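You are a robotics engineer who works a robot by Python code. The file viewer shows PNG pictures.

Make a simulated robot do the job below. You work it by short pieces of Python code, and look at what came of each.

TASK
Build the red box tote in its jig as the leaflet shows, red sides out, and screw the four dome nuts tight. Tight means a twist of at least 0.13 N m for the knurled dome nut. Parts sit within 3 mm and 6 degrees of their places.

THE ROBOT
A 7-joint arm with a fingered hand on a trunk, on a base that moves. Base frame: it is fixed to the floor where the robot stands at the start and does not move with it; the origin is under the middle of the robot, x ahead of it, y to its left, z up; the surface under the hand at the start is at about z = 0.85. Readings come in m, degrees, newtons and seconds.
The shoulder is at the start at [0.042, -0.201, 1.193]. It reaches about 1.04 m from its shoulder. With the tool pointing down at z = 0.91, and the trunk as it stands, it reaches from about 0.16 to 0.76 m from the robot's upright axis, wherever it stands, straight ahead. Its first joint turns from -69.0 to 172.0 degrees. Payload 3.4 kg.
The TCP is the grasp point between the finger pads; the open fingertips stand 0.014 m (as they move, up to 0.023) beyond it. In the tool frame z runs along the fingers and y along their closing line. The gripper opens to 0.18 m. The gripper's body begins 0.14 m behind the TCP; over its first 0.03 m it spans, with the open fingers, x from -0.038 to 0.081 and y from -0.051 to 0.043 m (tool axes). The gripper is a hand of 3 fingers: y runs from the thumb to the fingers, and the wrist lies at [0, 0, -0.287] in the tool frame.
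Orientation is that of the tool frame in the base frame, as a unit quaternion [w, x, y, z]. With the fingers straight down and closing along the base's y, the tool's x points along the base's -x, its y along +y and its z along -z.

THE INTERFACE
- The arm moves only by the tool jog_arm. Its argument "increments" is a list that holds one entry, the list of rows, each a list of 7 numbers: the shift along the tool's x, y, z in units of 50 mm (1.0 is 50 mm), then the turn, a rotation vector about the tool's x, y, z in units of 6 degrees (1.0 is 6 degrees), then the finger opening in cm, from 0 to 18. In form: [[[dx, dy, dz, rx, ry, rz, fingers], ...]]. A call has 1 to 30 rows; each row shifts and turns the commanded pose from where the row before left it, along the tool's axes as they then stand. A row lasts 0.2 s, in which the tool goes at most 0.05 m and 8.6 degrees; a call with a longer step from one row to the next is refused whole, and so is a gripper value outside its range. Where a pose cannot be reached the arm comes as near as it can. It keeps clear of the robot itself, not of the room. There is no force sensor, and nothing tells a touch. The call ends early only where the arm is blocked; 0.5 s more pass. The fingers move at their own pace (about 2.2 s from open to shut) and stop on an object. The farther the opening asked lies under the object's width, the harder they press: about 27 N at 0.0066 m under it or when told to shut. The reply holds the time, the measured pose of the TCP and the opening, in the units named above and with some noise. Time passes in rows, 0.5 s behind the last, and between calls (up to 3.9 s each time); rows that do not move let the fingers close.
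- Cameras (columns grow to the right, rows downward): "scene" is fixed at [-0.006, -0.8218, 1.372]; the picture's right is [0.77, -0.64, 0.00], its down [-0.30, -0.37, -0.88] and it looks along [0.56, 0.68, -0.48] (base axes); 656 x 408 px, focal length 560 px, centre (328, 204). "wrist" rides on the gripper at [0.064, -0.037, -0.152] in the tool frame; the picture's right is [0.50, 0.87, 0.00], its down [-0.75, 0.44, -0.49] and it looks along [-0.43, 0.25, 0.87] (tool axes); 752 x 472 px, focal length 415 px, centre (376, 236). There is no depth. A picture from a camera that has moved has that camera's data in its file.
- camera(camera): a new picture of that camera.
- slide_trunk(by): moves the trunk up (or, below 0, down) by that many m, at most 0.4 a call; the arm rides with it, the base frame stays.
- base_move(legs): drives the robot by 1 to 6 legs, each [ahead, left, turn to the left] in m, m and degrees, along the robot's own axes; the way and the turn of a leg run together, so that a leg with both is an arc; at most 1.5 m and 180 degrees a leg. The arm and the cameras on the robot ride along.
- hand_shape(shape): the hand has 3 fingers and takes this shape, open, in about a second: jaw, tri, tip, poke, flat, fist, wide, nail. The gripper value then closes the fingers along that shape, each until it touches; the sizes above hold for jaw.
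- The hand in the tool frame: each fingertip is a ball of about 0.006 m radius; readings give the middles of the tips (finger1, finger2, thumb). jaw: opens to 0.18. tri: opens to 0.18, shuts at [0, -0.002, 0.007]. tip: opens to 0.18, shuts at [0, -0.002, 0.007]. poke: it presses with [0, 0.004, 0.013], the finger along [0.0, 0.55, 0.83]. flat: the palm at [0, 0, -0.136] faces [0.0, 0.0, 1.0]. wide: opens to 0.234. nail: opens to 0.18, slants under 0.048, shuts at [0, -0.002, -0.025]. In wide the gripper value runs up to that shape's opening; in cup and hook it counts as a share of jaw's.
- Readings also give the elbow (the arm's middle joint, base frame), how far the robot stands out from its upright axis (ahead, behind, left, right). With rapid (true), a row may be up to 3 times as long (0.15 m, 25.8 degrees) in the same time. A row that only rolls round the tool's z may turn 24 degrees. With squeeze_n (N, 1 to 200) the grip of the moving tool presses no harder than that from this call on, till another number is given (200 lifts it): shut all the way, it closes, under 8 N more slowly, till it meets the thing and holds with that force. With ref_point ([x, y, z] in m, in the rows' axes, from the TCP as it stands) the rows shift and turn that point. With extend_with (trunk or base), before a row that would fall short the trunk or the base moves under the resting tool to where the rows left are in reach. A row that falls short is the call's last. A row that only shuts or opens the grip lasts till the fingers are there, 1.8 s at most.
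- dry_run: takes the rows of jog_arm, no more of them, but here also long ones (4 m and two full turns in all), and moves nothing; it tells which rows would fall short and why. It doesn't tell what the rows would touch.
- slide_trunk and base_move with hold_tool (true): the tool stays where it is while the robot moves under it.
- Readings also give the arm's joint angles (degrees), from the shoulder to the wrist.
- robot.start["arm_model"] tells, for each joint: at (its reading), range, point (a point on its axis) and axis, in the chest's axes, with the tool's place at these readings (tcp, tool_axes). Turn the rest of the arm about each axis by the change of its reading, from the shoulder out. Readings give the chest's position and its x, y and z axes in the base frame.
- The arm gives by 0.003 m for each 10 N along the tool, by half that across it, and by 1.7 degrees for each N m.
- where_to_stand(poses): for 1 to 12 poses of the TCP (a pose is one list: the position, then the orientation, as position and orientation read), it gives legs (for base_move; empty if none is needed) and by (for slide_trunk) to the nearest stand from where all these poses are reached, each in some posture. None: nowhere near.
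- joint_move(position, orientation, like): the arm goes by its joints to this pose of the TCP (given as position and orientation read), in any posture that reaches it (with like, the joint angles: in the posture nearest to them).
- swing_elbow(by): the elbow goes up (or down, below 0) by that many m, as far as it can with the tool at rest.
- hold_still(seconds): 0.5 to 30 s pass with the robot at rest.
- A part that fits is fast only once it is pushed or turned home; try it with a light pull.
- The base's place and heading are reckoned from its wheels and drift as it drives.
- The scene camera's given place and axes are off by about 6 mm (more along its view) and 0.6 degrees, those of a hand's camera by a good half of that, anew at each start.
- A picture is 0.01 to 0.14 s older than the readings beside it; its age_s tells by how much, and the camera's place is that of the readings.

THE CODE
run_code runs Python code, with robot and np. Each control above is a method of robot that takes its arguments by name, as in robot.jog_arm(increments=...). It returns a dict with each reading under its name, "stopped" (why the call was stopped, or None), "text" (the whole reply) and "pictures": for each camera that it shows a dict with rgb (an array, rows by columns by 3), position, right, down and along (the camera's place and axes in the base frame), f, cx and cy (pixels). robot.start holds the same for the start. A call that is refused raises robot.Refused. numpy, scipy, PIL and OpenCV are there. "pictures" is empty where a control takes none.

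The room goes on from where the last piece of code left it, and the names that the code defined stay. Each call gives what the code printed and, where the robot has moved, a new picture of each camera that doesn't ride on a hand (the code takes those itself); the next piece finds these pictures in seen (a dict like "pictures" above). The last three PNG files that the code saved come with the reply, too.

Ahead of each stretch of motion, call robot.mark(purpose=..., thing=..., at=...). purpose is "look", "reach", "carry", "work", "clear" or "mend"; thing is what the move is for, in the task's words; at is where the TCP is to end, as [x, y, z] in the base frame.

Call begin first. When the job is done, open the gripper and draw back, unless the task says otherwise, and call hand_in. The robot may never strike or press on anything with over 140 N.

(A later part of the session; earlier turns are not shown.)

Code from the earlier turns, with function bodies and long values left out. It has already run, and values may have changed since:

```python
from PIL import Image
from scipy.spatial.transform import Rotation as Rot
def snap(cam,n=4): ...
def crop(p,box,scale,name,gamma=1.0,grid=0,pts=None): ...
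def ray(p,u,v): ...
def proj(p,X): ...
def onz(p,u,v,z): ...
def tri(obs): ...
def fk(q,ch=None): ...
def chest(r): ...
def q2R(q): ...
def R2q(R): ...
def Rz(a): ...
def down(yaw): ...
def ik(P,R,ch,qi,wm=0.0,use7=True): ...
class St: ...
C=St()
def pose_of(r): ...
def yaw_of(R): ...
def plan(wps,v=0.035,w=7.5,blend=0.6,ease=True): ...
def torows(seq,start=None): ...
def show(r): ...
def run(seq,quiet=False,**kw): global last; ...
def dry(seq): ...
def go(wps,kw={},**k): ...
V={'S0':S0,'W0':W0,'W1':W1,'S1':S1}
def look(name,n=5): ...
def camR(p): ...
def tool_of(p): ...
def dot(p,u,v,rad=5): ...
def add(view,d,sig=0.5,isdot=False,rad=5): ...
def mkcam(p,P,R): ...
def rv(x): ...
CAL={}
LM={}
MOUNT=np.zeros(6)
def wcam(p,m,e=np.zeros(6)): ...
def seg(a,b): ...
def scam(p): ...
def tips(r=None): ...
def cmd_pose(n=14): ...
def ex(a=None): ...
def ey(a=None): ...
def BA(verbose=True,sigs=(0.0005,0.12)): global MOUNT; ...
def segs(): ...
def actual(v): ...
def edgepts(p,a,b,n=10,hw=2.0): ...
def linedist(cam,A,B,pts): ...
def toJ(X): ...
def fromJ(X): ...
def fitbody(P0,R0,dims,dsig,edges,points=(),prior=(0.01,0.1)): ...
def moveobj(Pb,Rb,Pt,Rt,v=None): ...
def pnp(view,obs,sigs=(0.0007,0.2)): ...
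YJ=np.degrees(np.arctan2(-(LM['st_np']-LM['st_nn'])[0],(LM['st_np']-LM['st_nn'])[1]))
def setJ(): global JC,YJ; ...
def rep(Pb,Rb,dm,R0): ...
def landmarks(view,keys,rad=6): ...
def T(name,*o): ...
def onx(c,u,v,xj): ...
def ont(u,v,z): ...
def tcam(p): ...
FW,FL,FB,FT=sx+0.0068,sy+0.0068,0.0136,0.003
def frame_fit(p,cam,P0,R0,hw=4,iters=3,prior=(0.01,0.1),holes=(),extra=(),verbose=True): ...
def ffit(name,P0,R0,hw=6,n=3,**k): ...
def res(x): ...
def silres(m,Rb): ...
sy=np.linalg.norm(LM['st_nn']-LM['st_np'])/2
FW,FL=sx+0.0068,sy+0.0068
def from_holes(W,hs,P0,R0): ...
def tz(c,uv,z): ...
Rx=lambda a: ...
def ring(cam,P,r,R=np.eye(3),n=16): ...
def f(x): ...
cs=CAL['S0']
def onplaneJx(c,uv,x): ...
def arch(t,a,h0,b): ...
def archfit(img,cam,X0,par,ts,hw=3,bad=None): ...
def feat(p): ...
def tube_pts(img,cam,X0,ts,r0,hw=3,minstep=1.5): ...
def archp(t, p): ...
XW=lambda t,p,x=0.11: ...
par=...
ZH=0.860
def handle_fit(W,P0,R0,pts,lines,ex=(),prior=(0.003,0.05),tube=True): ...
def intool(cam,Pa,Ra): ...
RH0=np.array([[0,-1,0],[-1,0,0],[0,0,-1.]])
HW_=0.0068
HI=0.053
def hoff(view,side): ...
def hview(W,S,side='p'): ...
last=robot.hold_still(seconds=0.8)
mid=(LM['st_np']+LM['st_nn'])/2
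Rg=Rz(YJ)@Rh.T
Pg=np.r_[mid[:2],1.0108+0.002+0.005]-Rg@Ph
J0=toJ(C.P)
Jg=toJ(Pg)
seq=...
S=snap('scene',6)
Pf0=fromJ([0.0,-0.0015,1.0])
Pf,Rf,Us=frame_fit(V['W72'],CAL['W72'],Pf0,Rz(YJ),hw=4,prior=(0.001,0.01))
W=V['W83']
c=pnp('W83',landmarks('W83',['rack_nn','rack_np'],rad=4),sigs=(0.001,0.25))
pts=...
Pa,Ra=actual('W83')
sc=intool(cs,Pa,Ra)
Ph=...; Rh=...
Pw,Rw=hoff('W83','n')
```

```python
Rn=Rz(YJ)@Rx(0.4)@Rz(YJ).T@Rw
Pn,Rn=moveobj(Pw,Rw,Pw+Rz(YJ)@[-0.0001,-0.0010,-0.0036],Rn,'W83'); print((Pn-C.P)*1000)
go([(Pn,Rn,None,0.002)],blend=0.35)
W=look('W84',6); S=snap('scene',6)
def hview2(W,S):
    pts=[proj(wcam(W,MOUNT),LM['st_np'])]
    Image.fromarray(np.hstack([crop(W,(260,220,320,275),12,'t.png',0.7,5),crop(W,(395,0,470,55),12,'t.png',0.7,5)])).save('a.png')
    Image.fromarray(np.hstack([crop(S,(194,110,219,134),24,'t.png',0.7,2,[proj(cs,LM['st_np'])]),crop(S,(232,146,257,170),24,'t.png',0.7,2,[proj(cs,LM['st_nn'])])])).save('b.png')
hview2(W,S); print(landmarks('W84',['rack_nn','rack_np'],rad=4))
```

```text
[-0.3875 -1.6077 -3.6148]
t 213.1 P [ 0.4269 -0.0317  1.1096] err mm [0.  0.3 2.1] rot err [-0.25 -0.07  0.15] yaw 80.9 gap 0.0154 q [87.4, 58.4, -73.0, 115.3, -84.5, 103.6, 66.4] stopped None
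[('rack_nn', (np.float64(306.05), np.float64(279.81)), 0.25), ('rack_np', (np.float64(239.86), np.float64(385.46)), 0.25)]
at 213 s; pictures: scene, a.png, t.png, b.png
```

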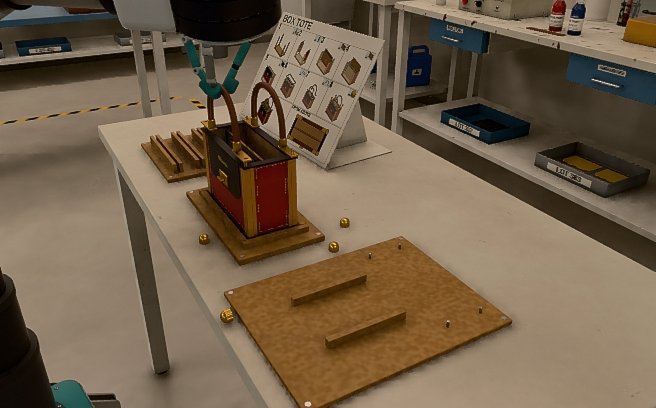

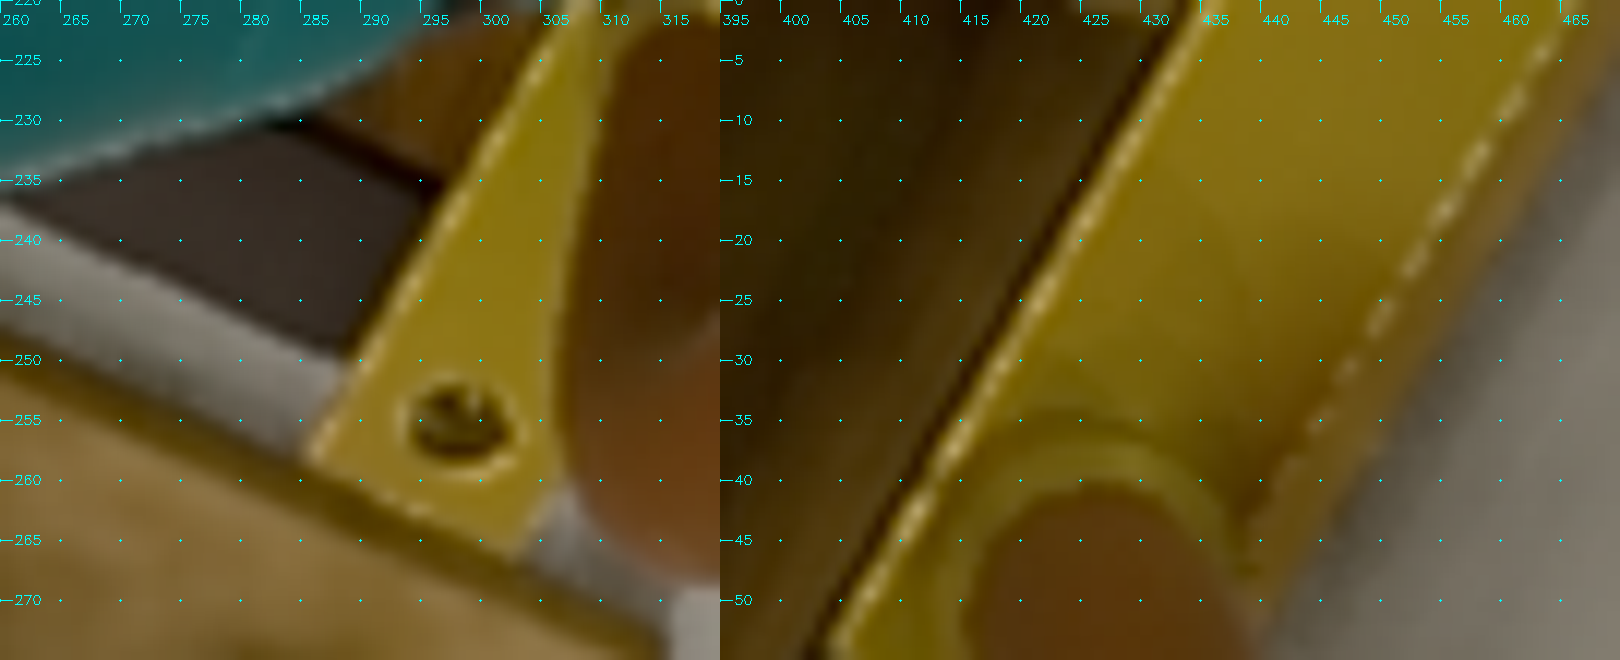

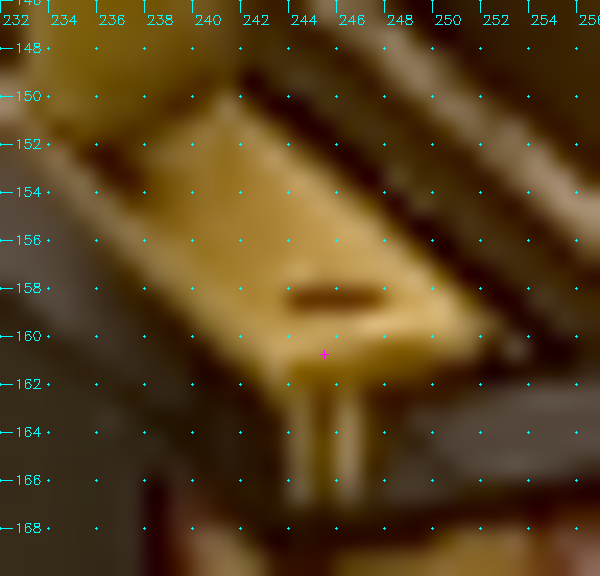

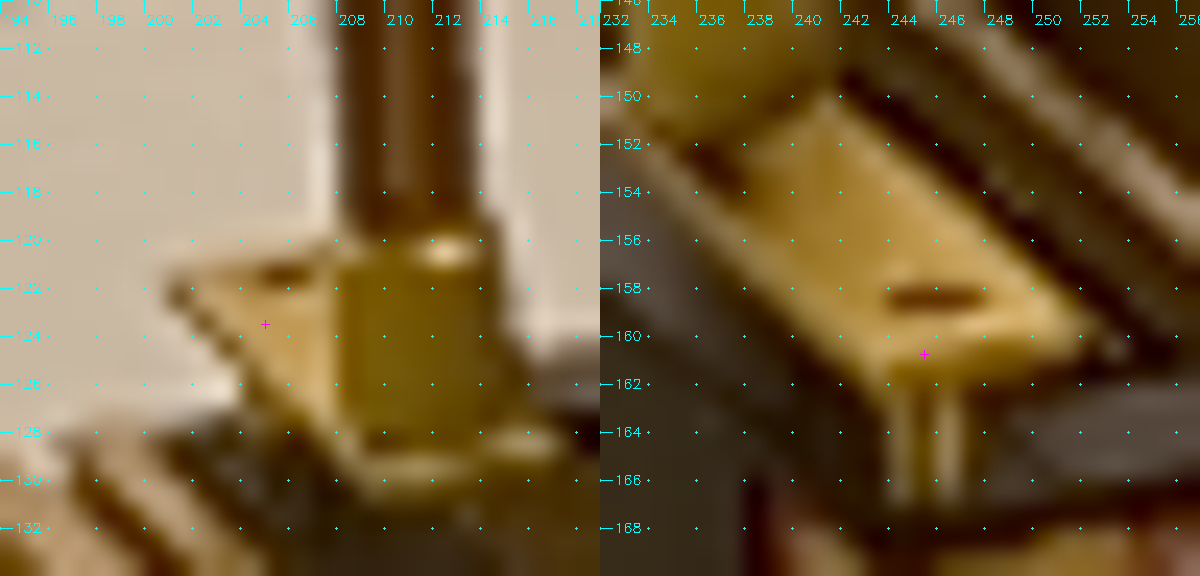

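```python
P1=C.P+Rz(YJ)@[-0.0002,0.0008,-0.0005]
run([(P1,C.R,0),(P1-[0,0,0.0005],C.R,0),(P1-[0,0,0.002],C.R,0),(P1-[0,0,0.0035],C.R,0),(P1-[0,0,0.005],C.R,0)])
W=look('W85',6); S=snap('scene',6); hview2(W,S)
```

```text
t 215.0 P [ 0.4279 -0.0319  1.1038] err mm [ 1.1 -0.7  1.8] rot err [-0.25 -0.07  0.15] yaw 80.9 gap 0.0153 q [86.8, 58.4, -73.2, 115.4, -85.1, 103.1, 66.3] stopped None
at 215 s; pictures: scene, a.png, t.png, b.png
```

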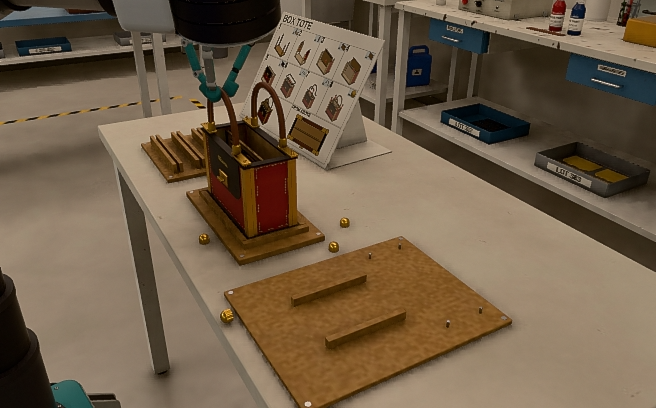

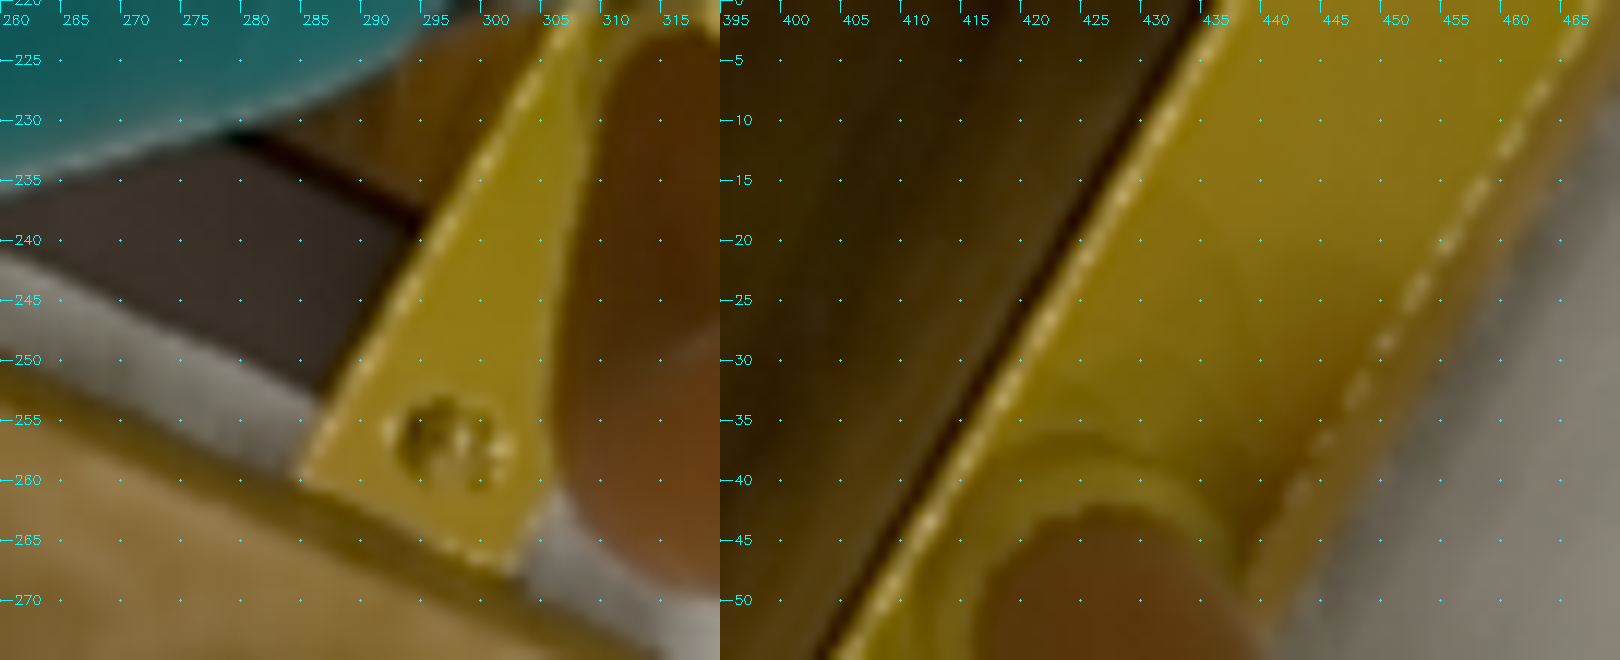

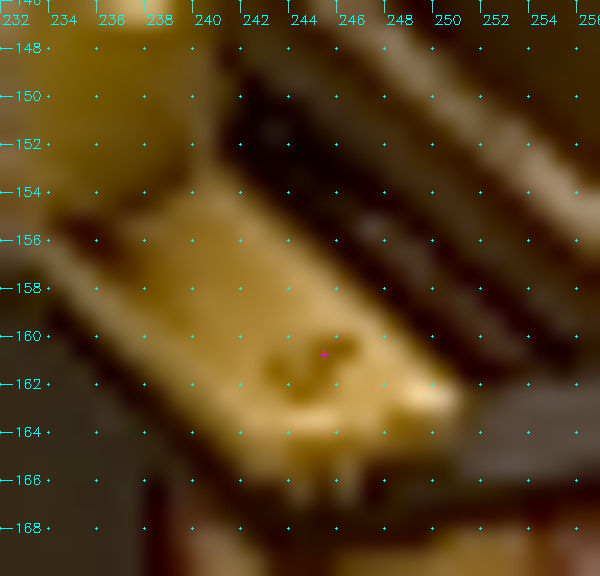

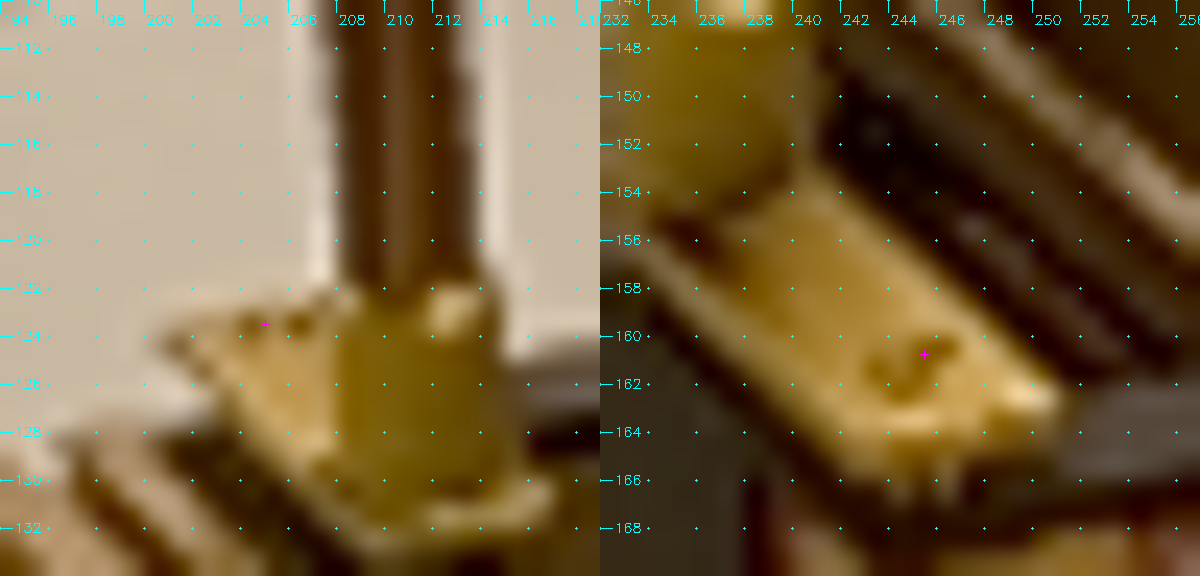

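```python
go([(C.P+Rz(YJ)@[0.0003,0.0,-0.0068],None,None,0.003)],blend=0.35)
robot.mark(purpose='clear',thing='handle',at=(C.P+[0,0,0.035]).tolist())
run([(C.P,C.R,3.8)]); print(last['fingertips'])
W=look('W86',6); crop(W,(0,0,752,472),2,'a.png',0.6)
S=snap('scene',10); V['S86']=S; crop(S,(190,60,320,185),8,'b.png',0.7,10)
t=[crop(S,(u-16,v-16,u+16,v+16),12,'t.png',0.7,4) for u,v in((204,239),(334,246),(345,223),(227,316))]; Image.fromarray(np.hstack(t)).save('c.png'); crop(W,(0,0,752,472),2,'a.png',0.6);crop(S,(190,60,320,185),8,'b.png',0.7,10);
```

```text
t 216.2 P [ 0.4274 -0.0307  1.0946] err mm [ 0.3  0.5 -0.6] rot err [-0.25 -0.07  0.15] yaw 80.9 gap 0.0131 q [86.1, 58.5, -73.5, 115.7, -85.7, 102.4, 66.3] stopped None
t 217.0 P [ 0.4273 -0.031   1.095 ] err mm [ 0.2  0.2 -0.2] rot err [-0.25 -0.07  0.15] yaw 80.9 gap 0.0374 q [86.2, 58.5, -73.4, 115.7, -85.7, 102.5, 66.3] stopped None
[[0.0218, 0.0131, 0.0067], [-0.0215, 0.0134, 0.0061], [0.0001, -0.0251, 0.0086]]
at 217 s; pictures: scene, c.png, a.png, b.png
```

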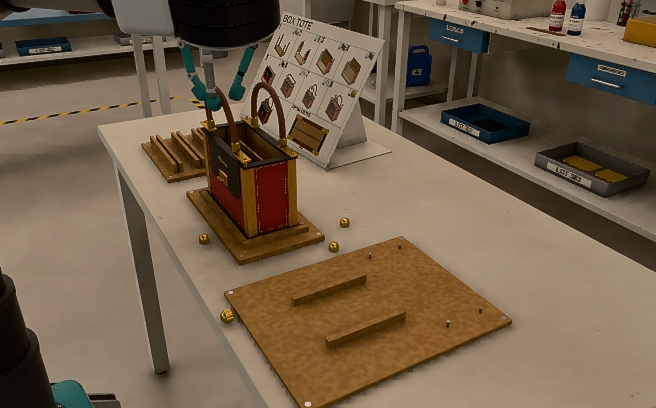

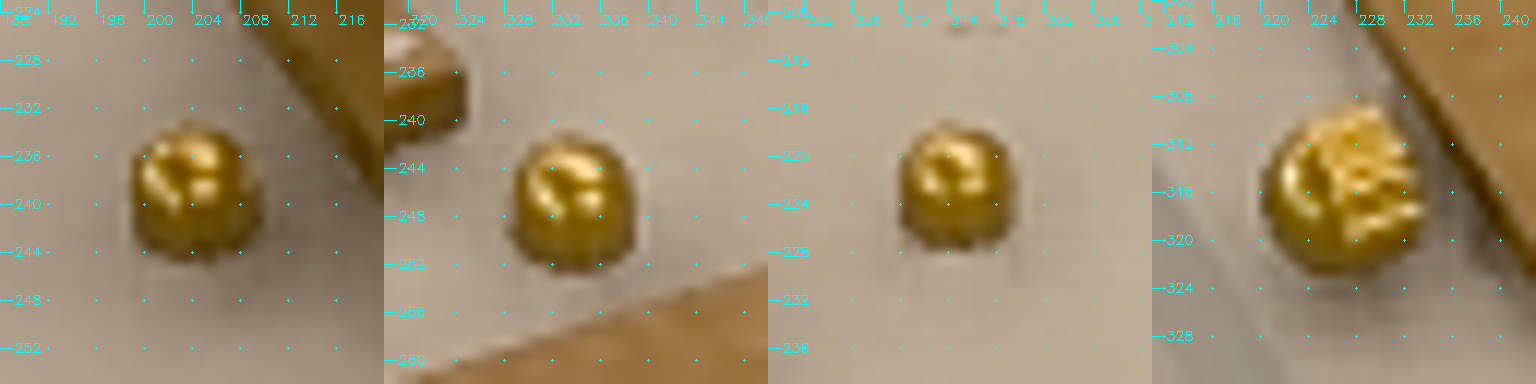

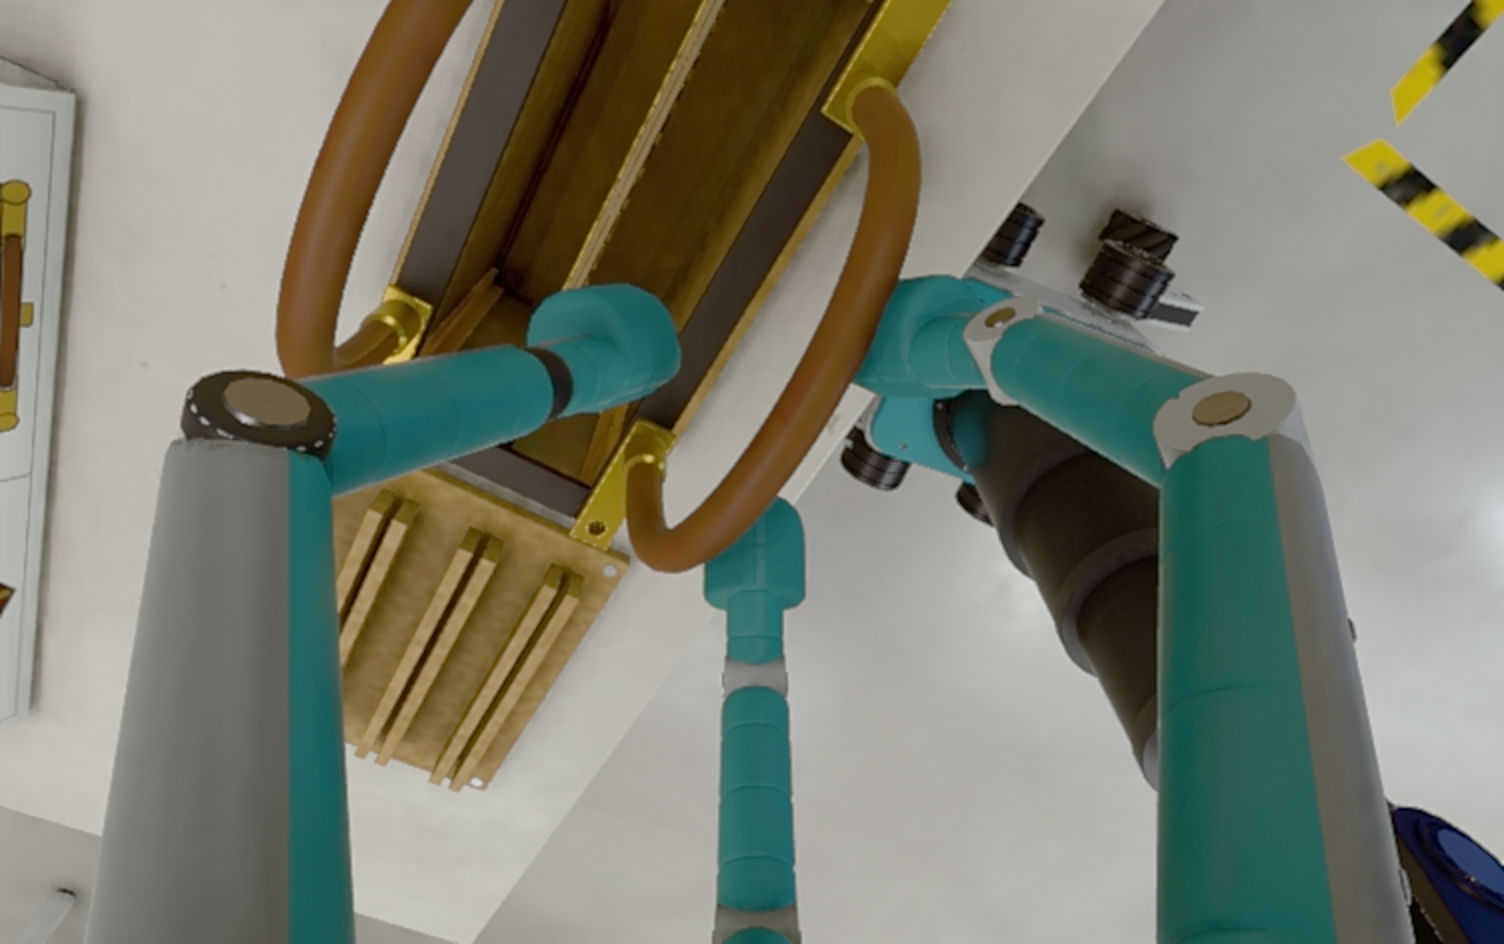

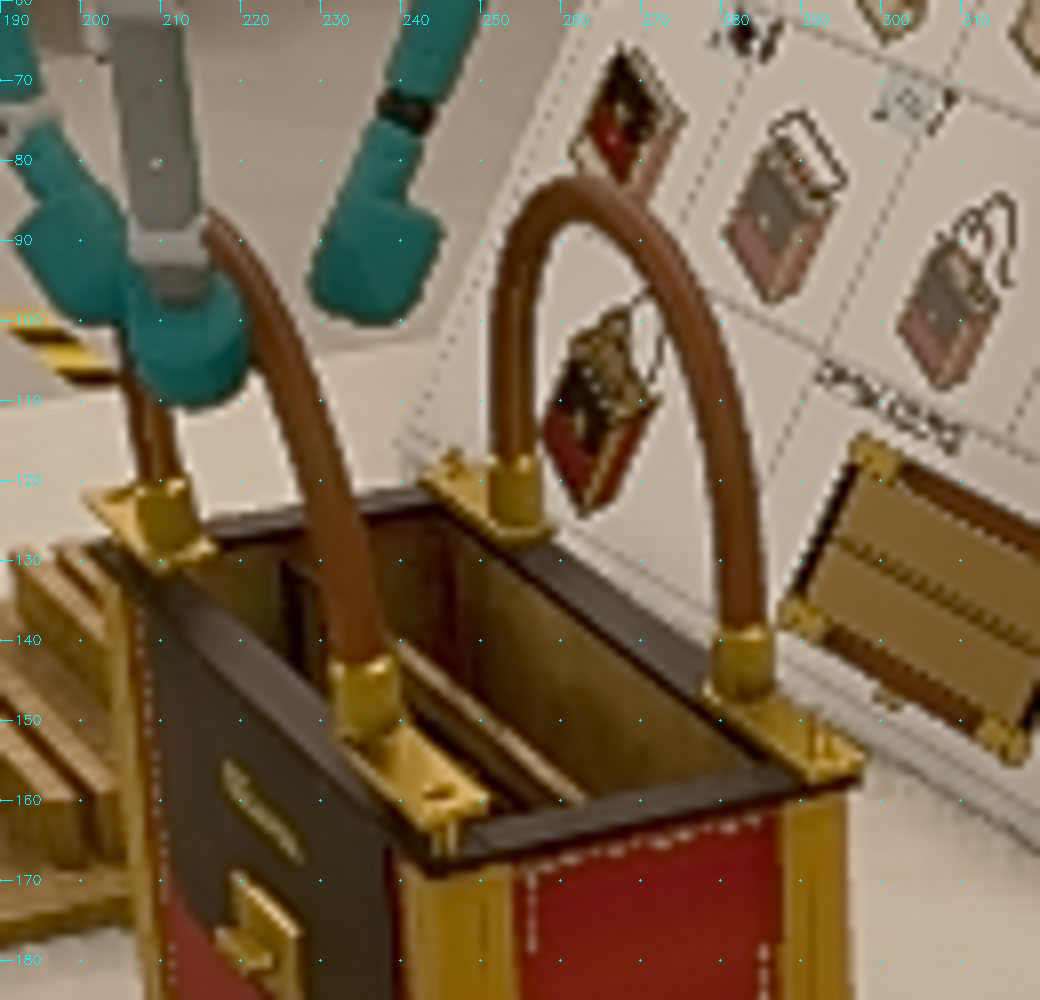

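```python
W=V['W86']; S=V['S86']
Image.fromarray(np.hstack([crop(W,(270,200,345,290),10,'t.png',0.7,5),crop(W,(400,0,480,90),10,'t.png',0.7,5)])).save('a.png')
Image.fromarray(np.hstack([crop(S,(194,110,219,134),24,'t.png',0.7,2,[proj(cs,LM['st_np'])]),crop(S,(229,146,254,170),24,'t.png',0.7,2,[proj(cs,LM['st_nn'])])])).save('b.png')
c=pnp('W86',landmarks('W86',['rack_nn','rack_np'],rad=4),sigs=(0.001,0.25)); print(proj(c,LM['st_np']))
```

```text
W86 e [-0.3557  0.8502  0.149 ] [-0.0599  0.1471 -0.0017] res [-0.   0.7  0.1 -0.6]
[296.2768 263.7661]
at 217 s; pictures: a.png, t.png, b.png
```

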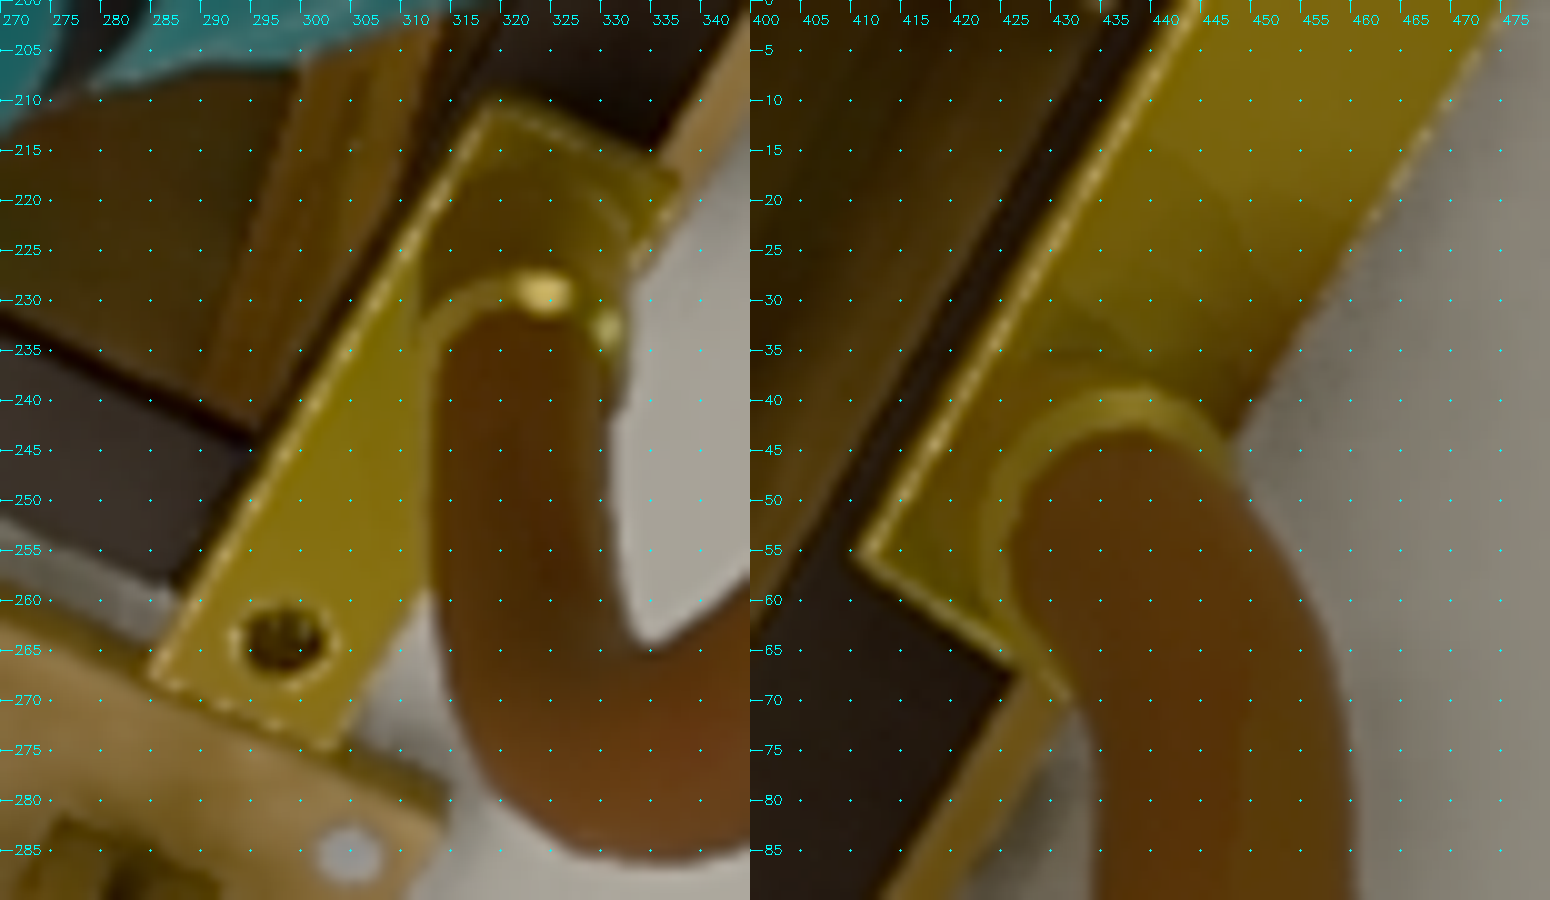

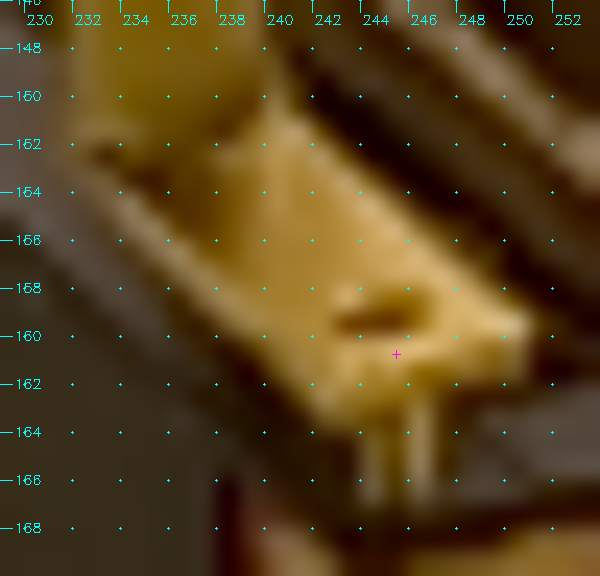

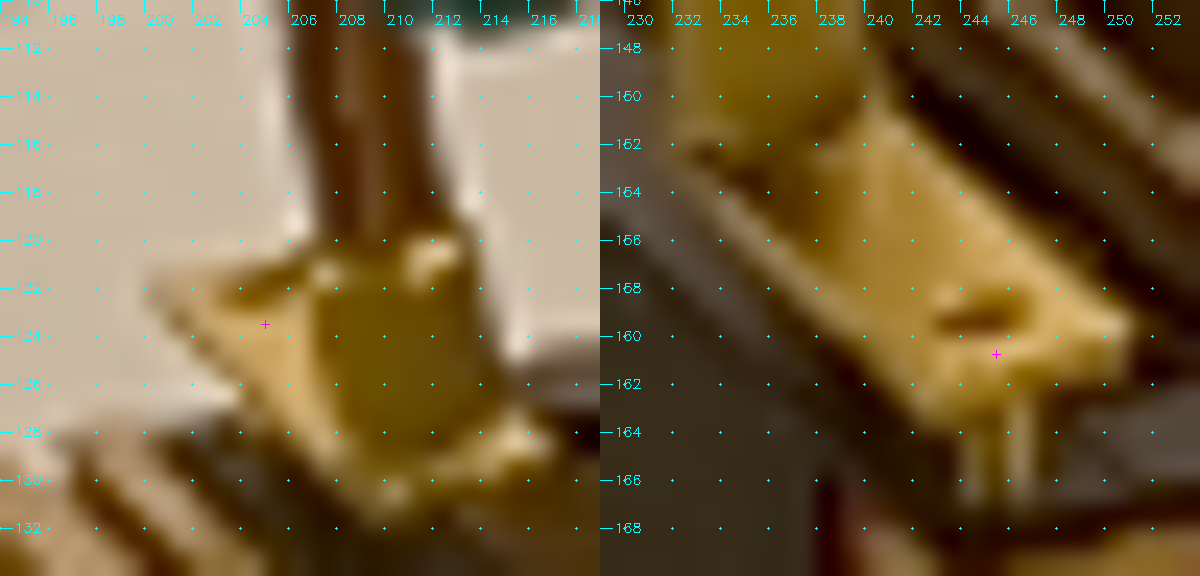

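```python
Pa,Ra=actual('W86'); sc=intool(cs,Pa,Ra)
R0=Rx(13)@RH0; P0=np.array([-0.002,-0.005,0.082]); 
for sgn in(1,-1):
    R0=Rx(13*sgn)@RH0; print(sgn,(P0+R0@[0,0,0.0887])*1000)
R0=Rx(13)@RH0 if (P0+Rx(13)@RH0@[0,0,0.0887])[1]>0 else Rx(-13)@RH0
APZ=-0.005
Ph,Rh=handle_fit(W,P0,R0,[([0,sy,0],(298.3,264.0),0.3),([HW_,-HI,0],(411.3,56.0),0.5),([HW_,HI,0],(318.8,210.8),0.7),([-HW_,HI,0],(337.7,218.6),0.7),([HW_,0.102,0],(285.3,267.6),0.6),([-HW_,0.102,0],(302.8,274.8),0.6)],
   [([HW_,-HI,0],[HW_,-0.09,0],[(415.5,49.5),(444,0.5)],0.4),([-HW_,-HI,0],[-HW_,-0.09,0],[(462.3,21.5),(473,5)],0.5)],
   [(sc,[0,sy,0],(204.6,122.2),0.4),(sc,[0,-sy,0],(244.9,159.0),0.3)],prior=(0.01,0.2))
Pw,Rw=hoff('W86','n')
crop(W,(0,0,752,472),2,'a.png',0.6,0,[proj(tcam(W),Ph+Rh@(archp(t,par)-[0,0,ZH])) for t in np.linspace(-1.5,1.5,31)])
for t in last['fingertips']:
    ds=[np.linalg.norm(Ph+Rh@(archp(a,par)-[0,0,ZH])-t) for a in np.linspace(-1,1,200)]; a=np.linspace(-1,1,200)[np.argmin(ds)]; print(t,min(ds),(Ph+Rh@(archp(a,par)-[0,0,ZH]))*1000)
```

```text
1 [-2.     14.9532 -4.4266]
-1 [ -2.     -24.9532  -4.4266]
res [-0.2  0.7  0.3 -0.2 -1.   2.2 -0.7  1.6  0.3 -0.8  1.6 -3.3  0.5 -1.1  0.4  1.   0.1  2.1 -1.5  0.  -0.4 -0.6  0.2 -0.6  0.4  0.4  1.3 -2.2]
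handle in tool [ 0.773  -5.193  79.9106] [12.8116  1.3729  1.1687] apex [-1.5358 14.451  -6.5559]
st_np [-1.0787 -1.4032  1.5138]
st_nn [-2.0835 -1.3847  3.9706]
rot [ -0.7647 -11.7983  -0.2219]
[0.0218, 0.0131, 0.0067] 0.009244480884348812 [25.322  13.8551 -1.8138]
[-0.0215, 0.0134, 0.0061] 0.008884938078362034 [-24.7588  13.0314  -2.1575]
[0.0001, -0.0251, 0.0086] 0.04253878577934397 [-0.6446 14.5314 -6.8384]
at 217 s; pictures: a.png
```

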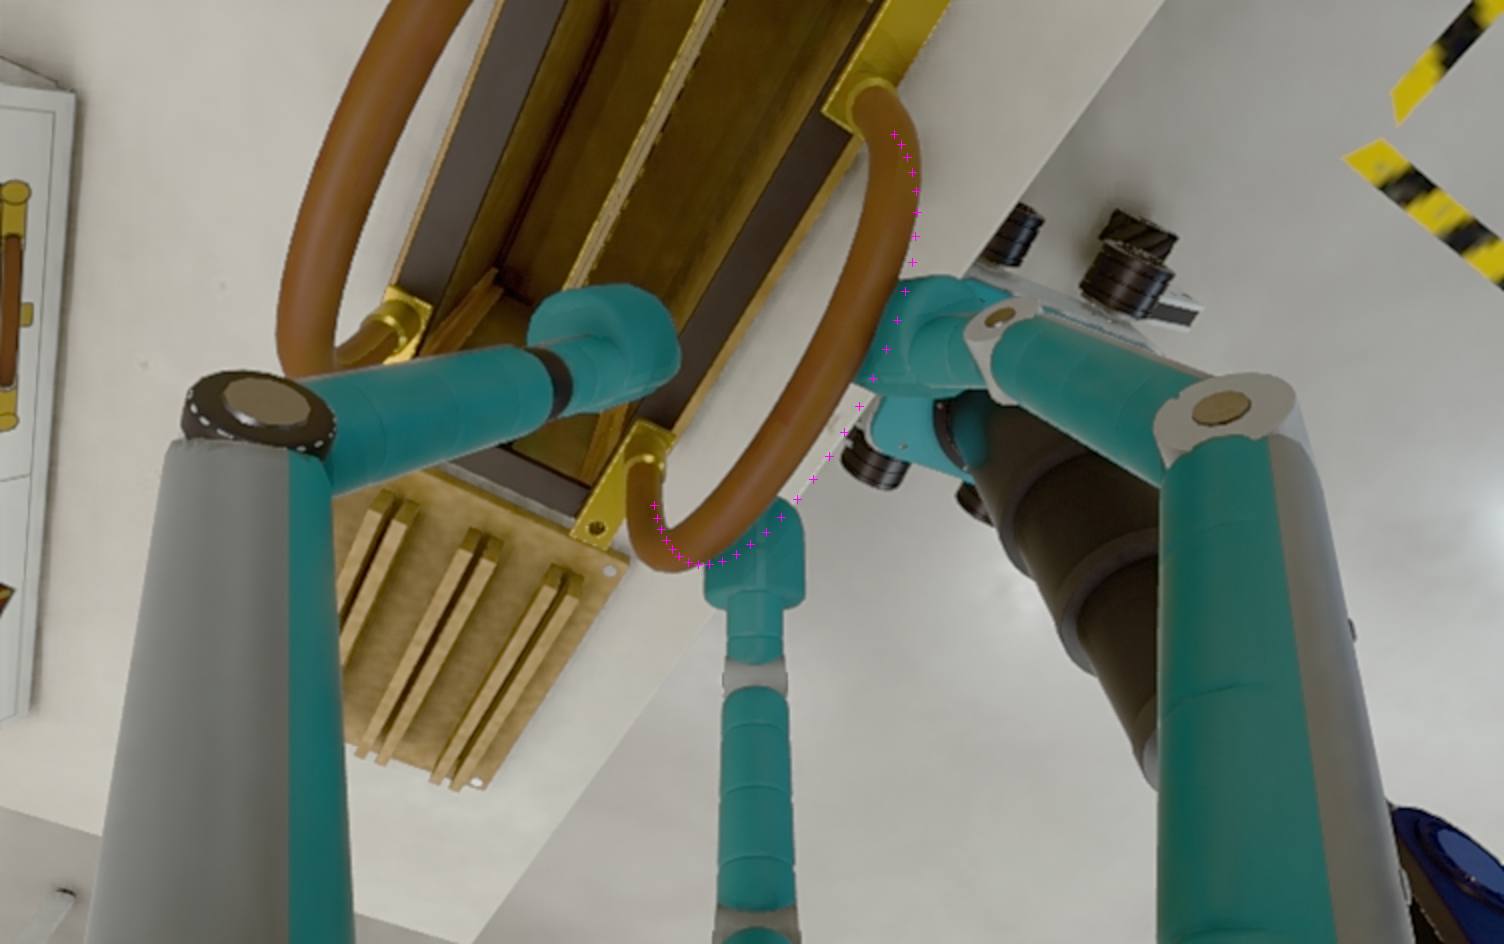

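```python
APZ=-0.006
Ph,Rh=handle_fit(W,np.array([0.0,-0.0055,0.081]),Rx(8.6)@Rz(1)@RH0,[([0,sy,0],(298.3,264.0),0.3),([HW_,-HI,0],(411.3,56.0),0.5),([HW_,HI,0],(318.8,210.8),0.7),([-HW_,HI,0],(337.7,218.6),0.7),([HW_,0.102,0],(285.3,267.6),0.6),([-HW_,0.102,0],(302.8,274.8),0.6)],
   [([HW_,-HI,0],[HW_,-0.09,0],[(415.5,49.5),(444,0.5)],0.4),([-HW_,-HI,0],[-HW_,-0.09,0],[(462.3,21.5),(473,5)],0.5)],
   [(sc,[0,sy,0],(204.6,122.2),0.4),(sc,[0,-sy,0],(244.9,159.0),0.3),(tcam(W),[0,0,0.0887],(410,187),3.0)],prior=(0.01,0.2))
Pw,Rw=hoff('W86','n')
crop(W,(0,0,752,472),2,'a.png',0.6,0,[proj(tcam(W),Ph+Rh@(archp(t,par)-[0,0,ZH])) for t in np.linspace(-1.5,1.5,31)])
crop(S,(180,60,270,175),8,'b.png',0.7,10,[proj(sc,Ph+Rh@(archp(t,par)-[0,0,ZH])) for t in np.linspace(-1.5,1.5,21)])
for t in last['fingertips']:
    ds=[np.linalg.norm(Ph+Rh@(archp(a,par)-[0,0,ZH])-t) for a in np.linspace(-1,1,200)]; a=np.linspace(-1,1,200)[np.argmin(ds)]; print(t,min(ds),(Ph+Rh@(archp(a,par)-[0,0,ZH]))*1000)
```

```text
res [-0.3  1.2  0.6 -2.1 -0.7  0.8 -0.4  2.3  0.2 -1.7  1.5 -1.7  1.4 -0.1 -0.4  0.1  0.2  1.5 -1.6  3.5 -7.6 13.3  0.3  0.2  0.2  0.2  0.1  0.  -0.2
 -0.4  0.   0.1 -0.1 -0.1 -0.1 -0.1 -0.1 -2.4]
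handle in tool [ 1.0315 -5.0926 80.4646] [6.1924 0.6544 1.3638] apex [-0.0934  4.4621 -7.7121]
st_np [-1.0228 -1.6518  2.0528]
st_nn [-2.351  -1.647   2.3228]
rot [-0.1042 -5.1725 -0.3907]
[0.0218, 0.0131, 0.0067] 0.01350698985685706 [25.5676  4.5537 -3.0573]
[-0.0215, 0.0134, 0.0061] 0.01388305809128714 [-24.5052   3.3854  -3.0333]
[0.0001, -0.0251, 0.0086] 0.03391392488281784 [-0.9951  4.4693 -7.9714]
at 217 s; pictures: a.png, b.png
```

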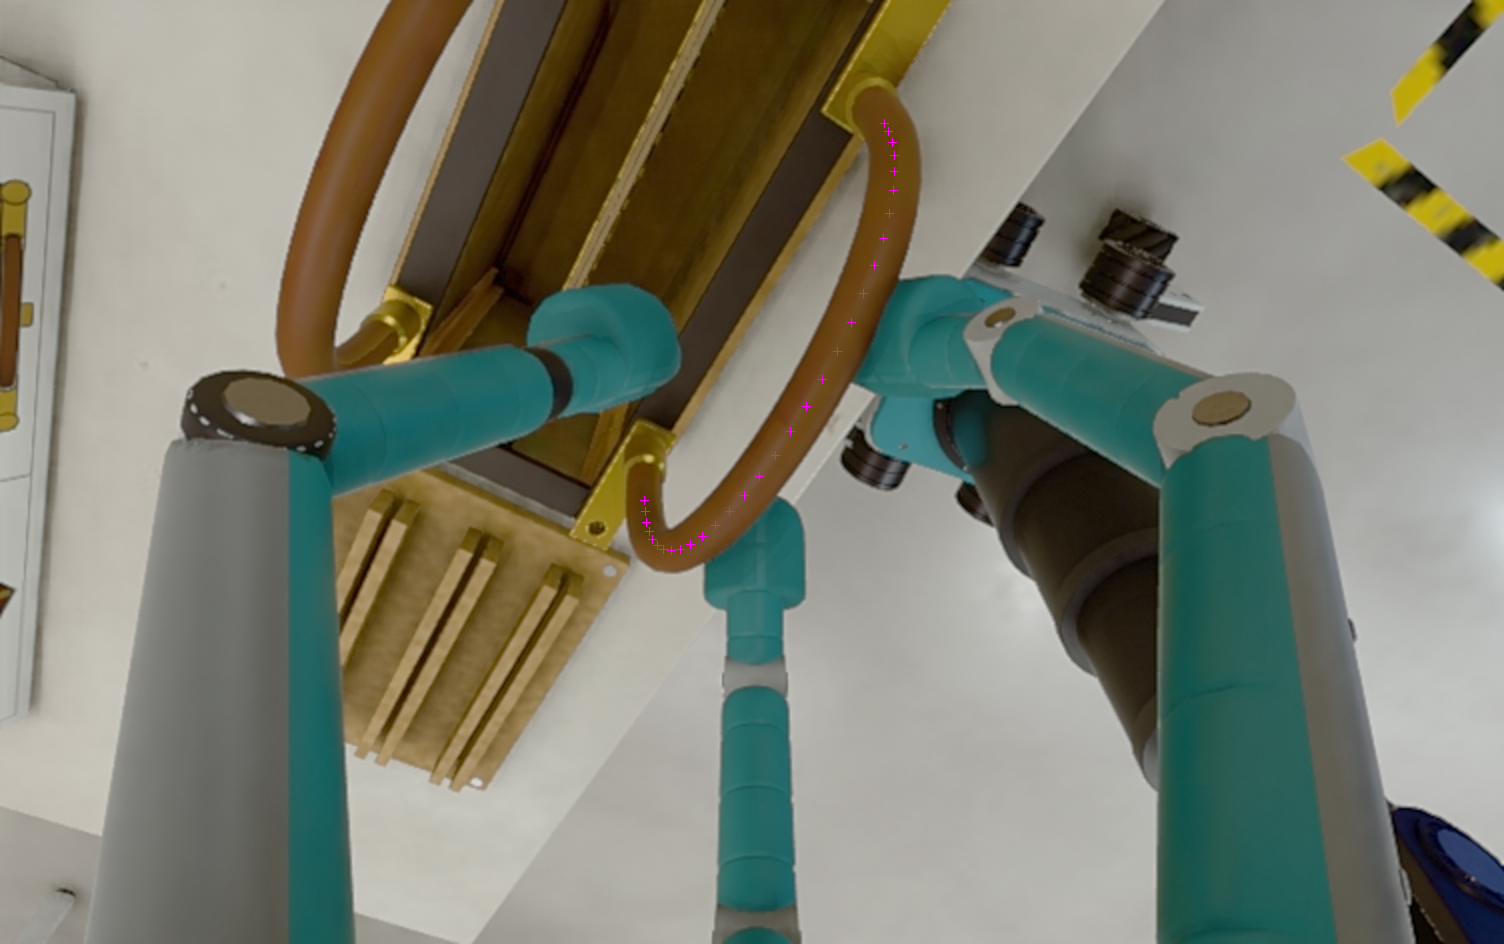

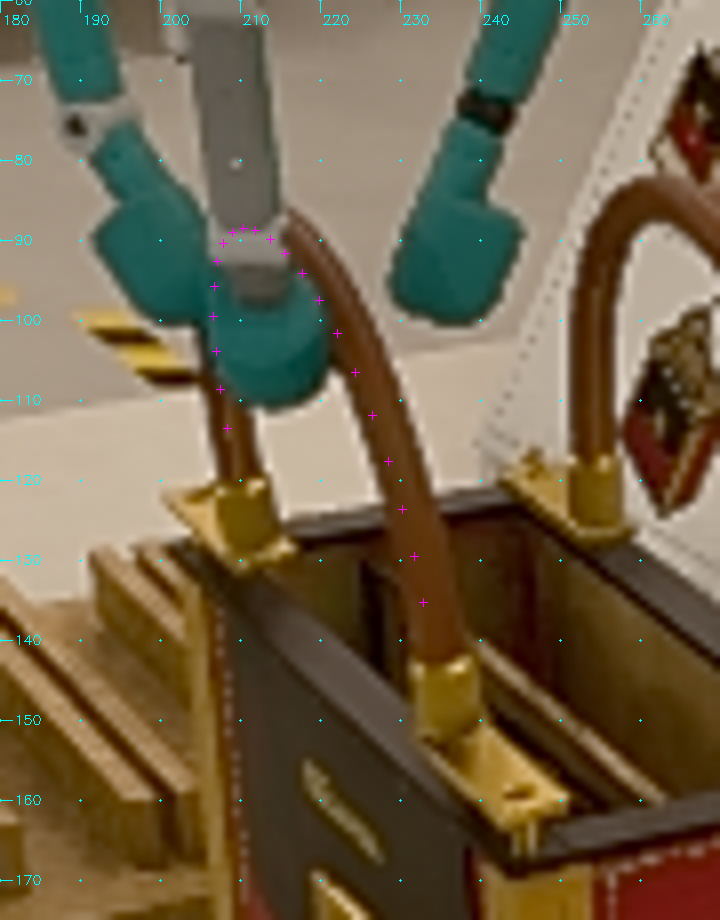

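```python
P1=C.P+Rz(YJ)@[0.0035,0,0]
robot.mark(purpose='mend',thing='handle',at=P1.tolist())
P0=C.P.copy(); gs=[3.3,2.8,2.3,1.8,1.4,1.0,0.6]
run([(P0+(P1-P0)*(i+1)/7,C.R,g) for i,g in enumerate(gs)],squeeze_n=5); print(last['fingertips'])
W=look('W87',4); S=snap('scene',6); V['S87']=S
crop(W,(0,0,752,472),2,'c.png',0.6)
def hview3(W,S):
    a=np.hstack([crop(W,(270,200,345,290),8,'t.png',0.7,5),crop(W,(395,0,475,90),8,'t.png',0.7,5)])
    b=np.hstack([crop(S,(194,110,219,134),24,'t.png',0.7,2,[proj(cs,LM['st_np'])]),crop(S,(229,146,254,170),24,'t.png',0.7,2,[proj(cs,LM['st_nn'])])])
    crop(W,(0,0,752,472),2,'c.png',0.6); Image.fromarray(a).save('a.png'); Image.fromarray(b).save('b.png')
hview3(W,S)
```

```text
t 220.7 P [ 0.4313 -0.0296  1.096 ] err mm [0.7 2.2 0.8] rot err [-0.25 -0.07  0.15] yaw 80.9 gap 0.0061 q [86.1, 58.3, -73.5, 115.1, -85.9, 102.4, 65.8] stopped None
[[0.0076, 0.0041, 0.0069], [-0.007, 0.0047, 0.0069], [-0.0003, -0.0098, 0.0073]]
at 221 s; pictures: scene, c.png, a.png, b.png
```

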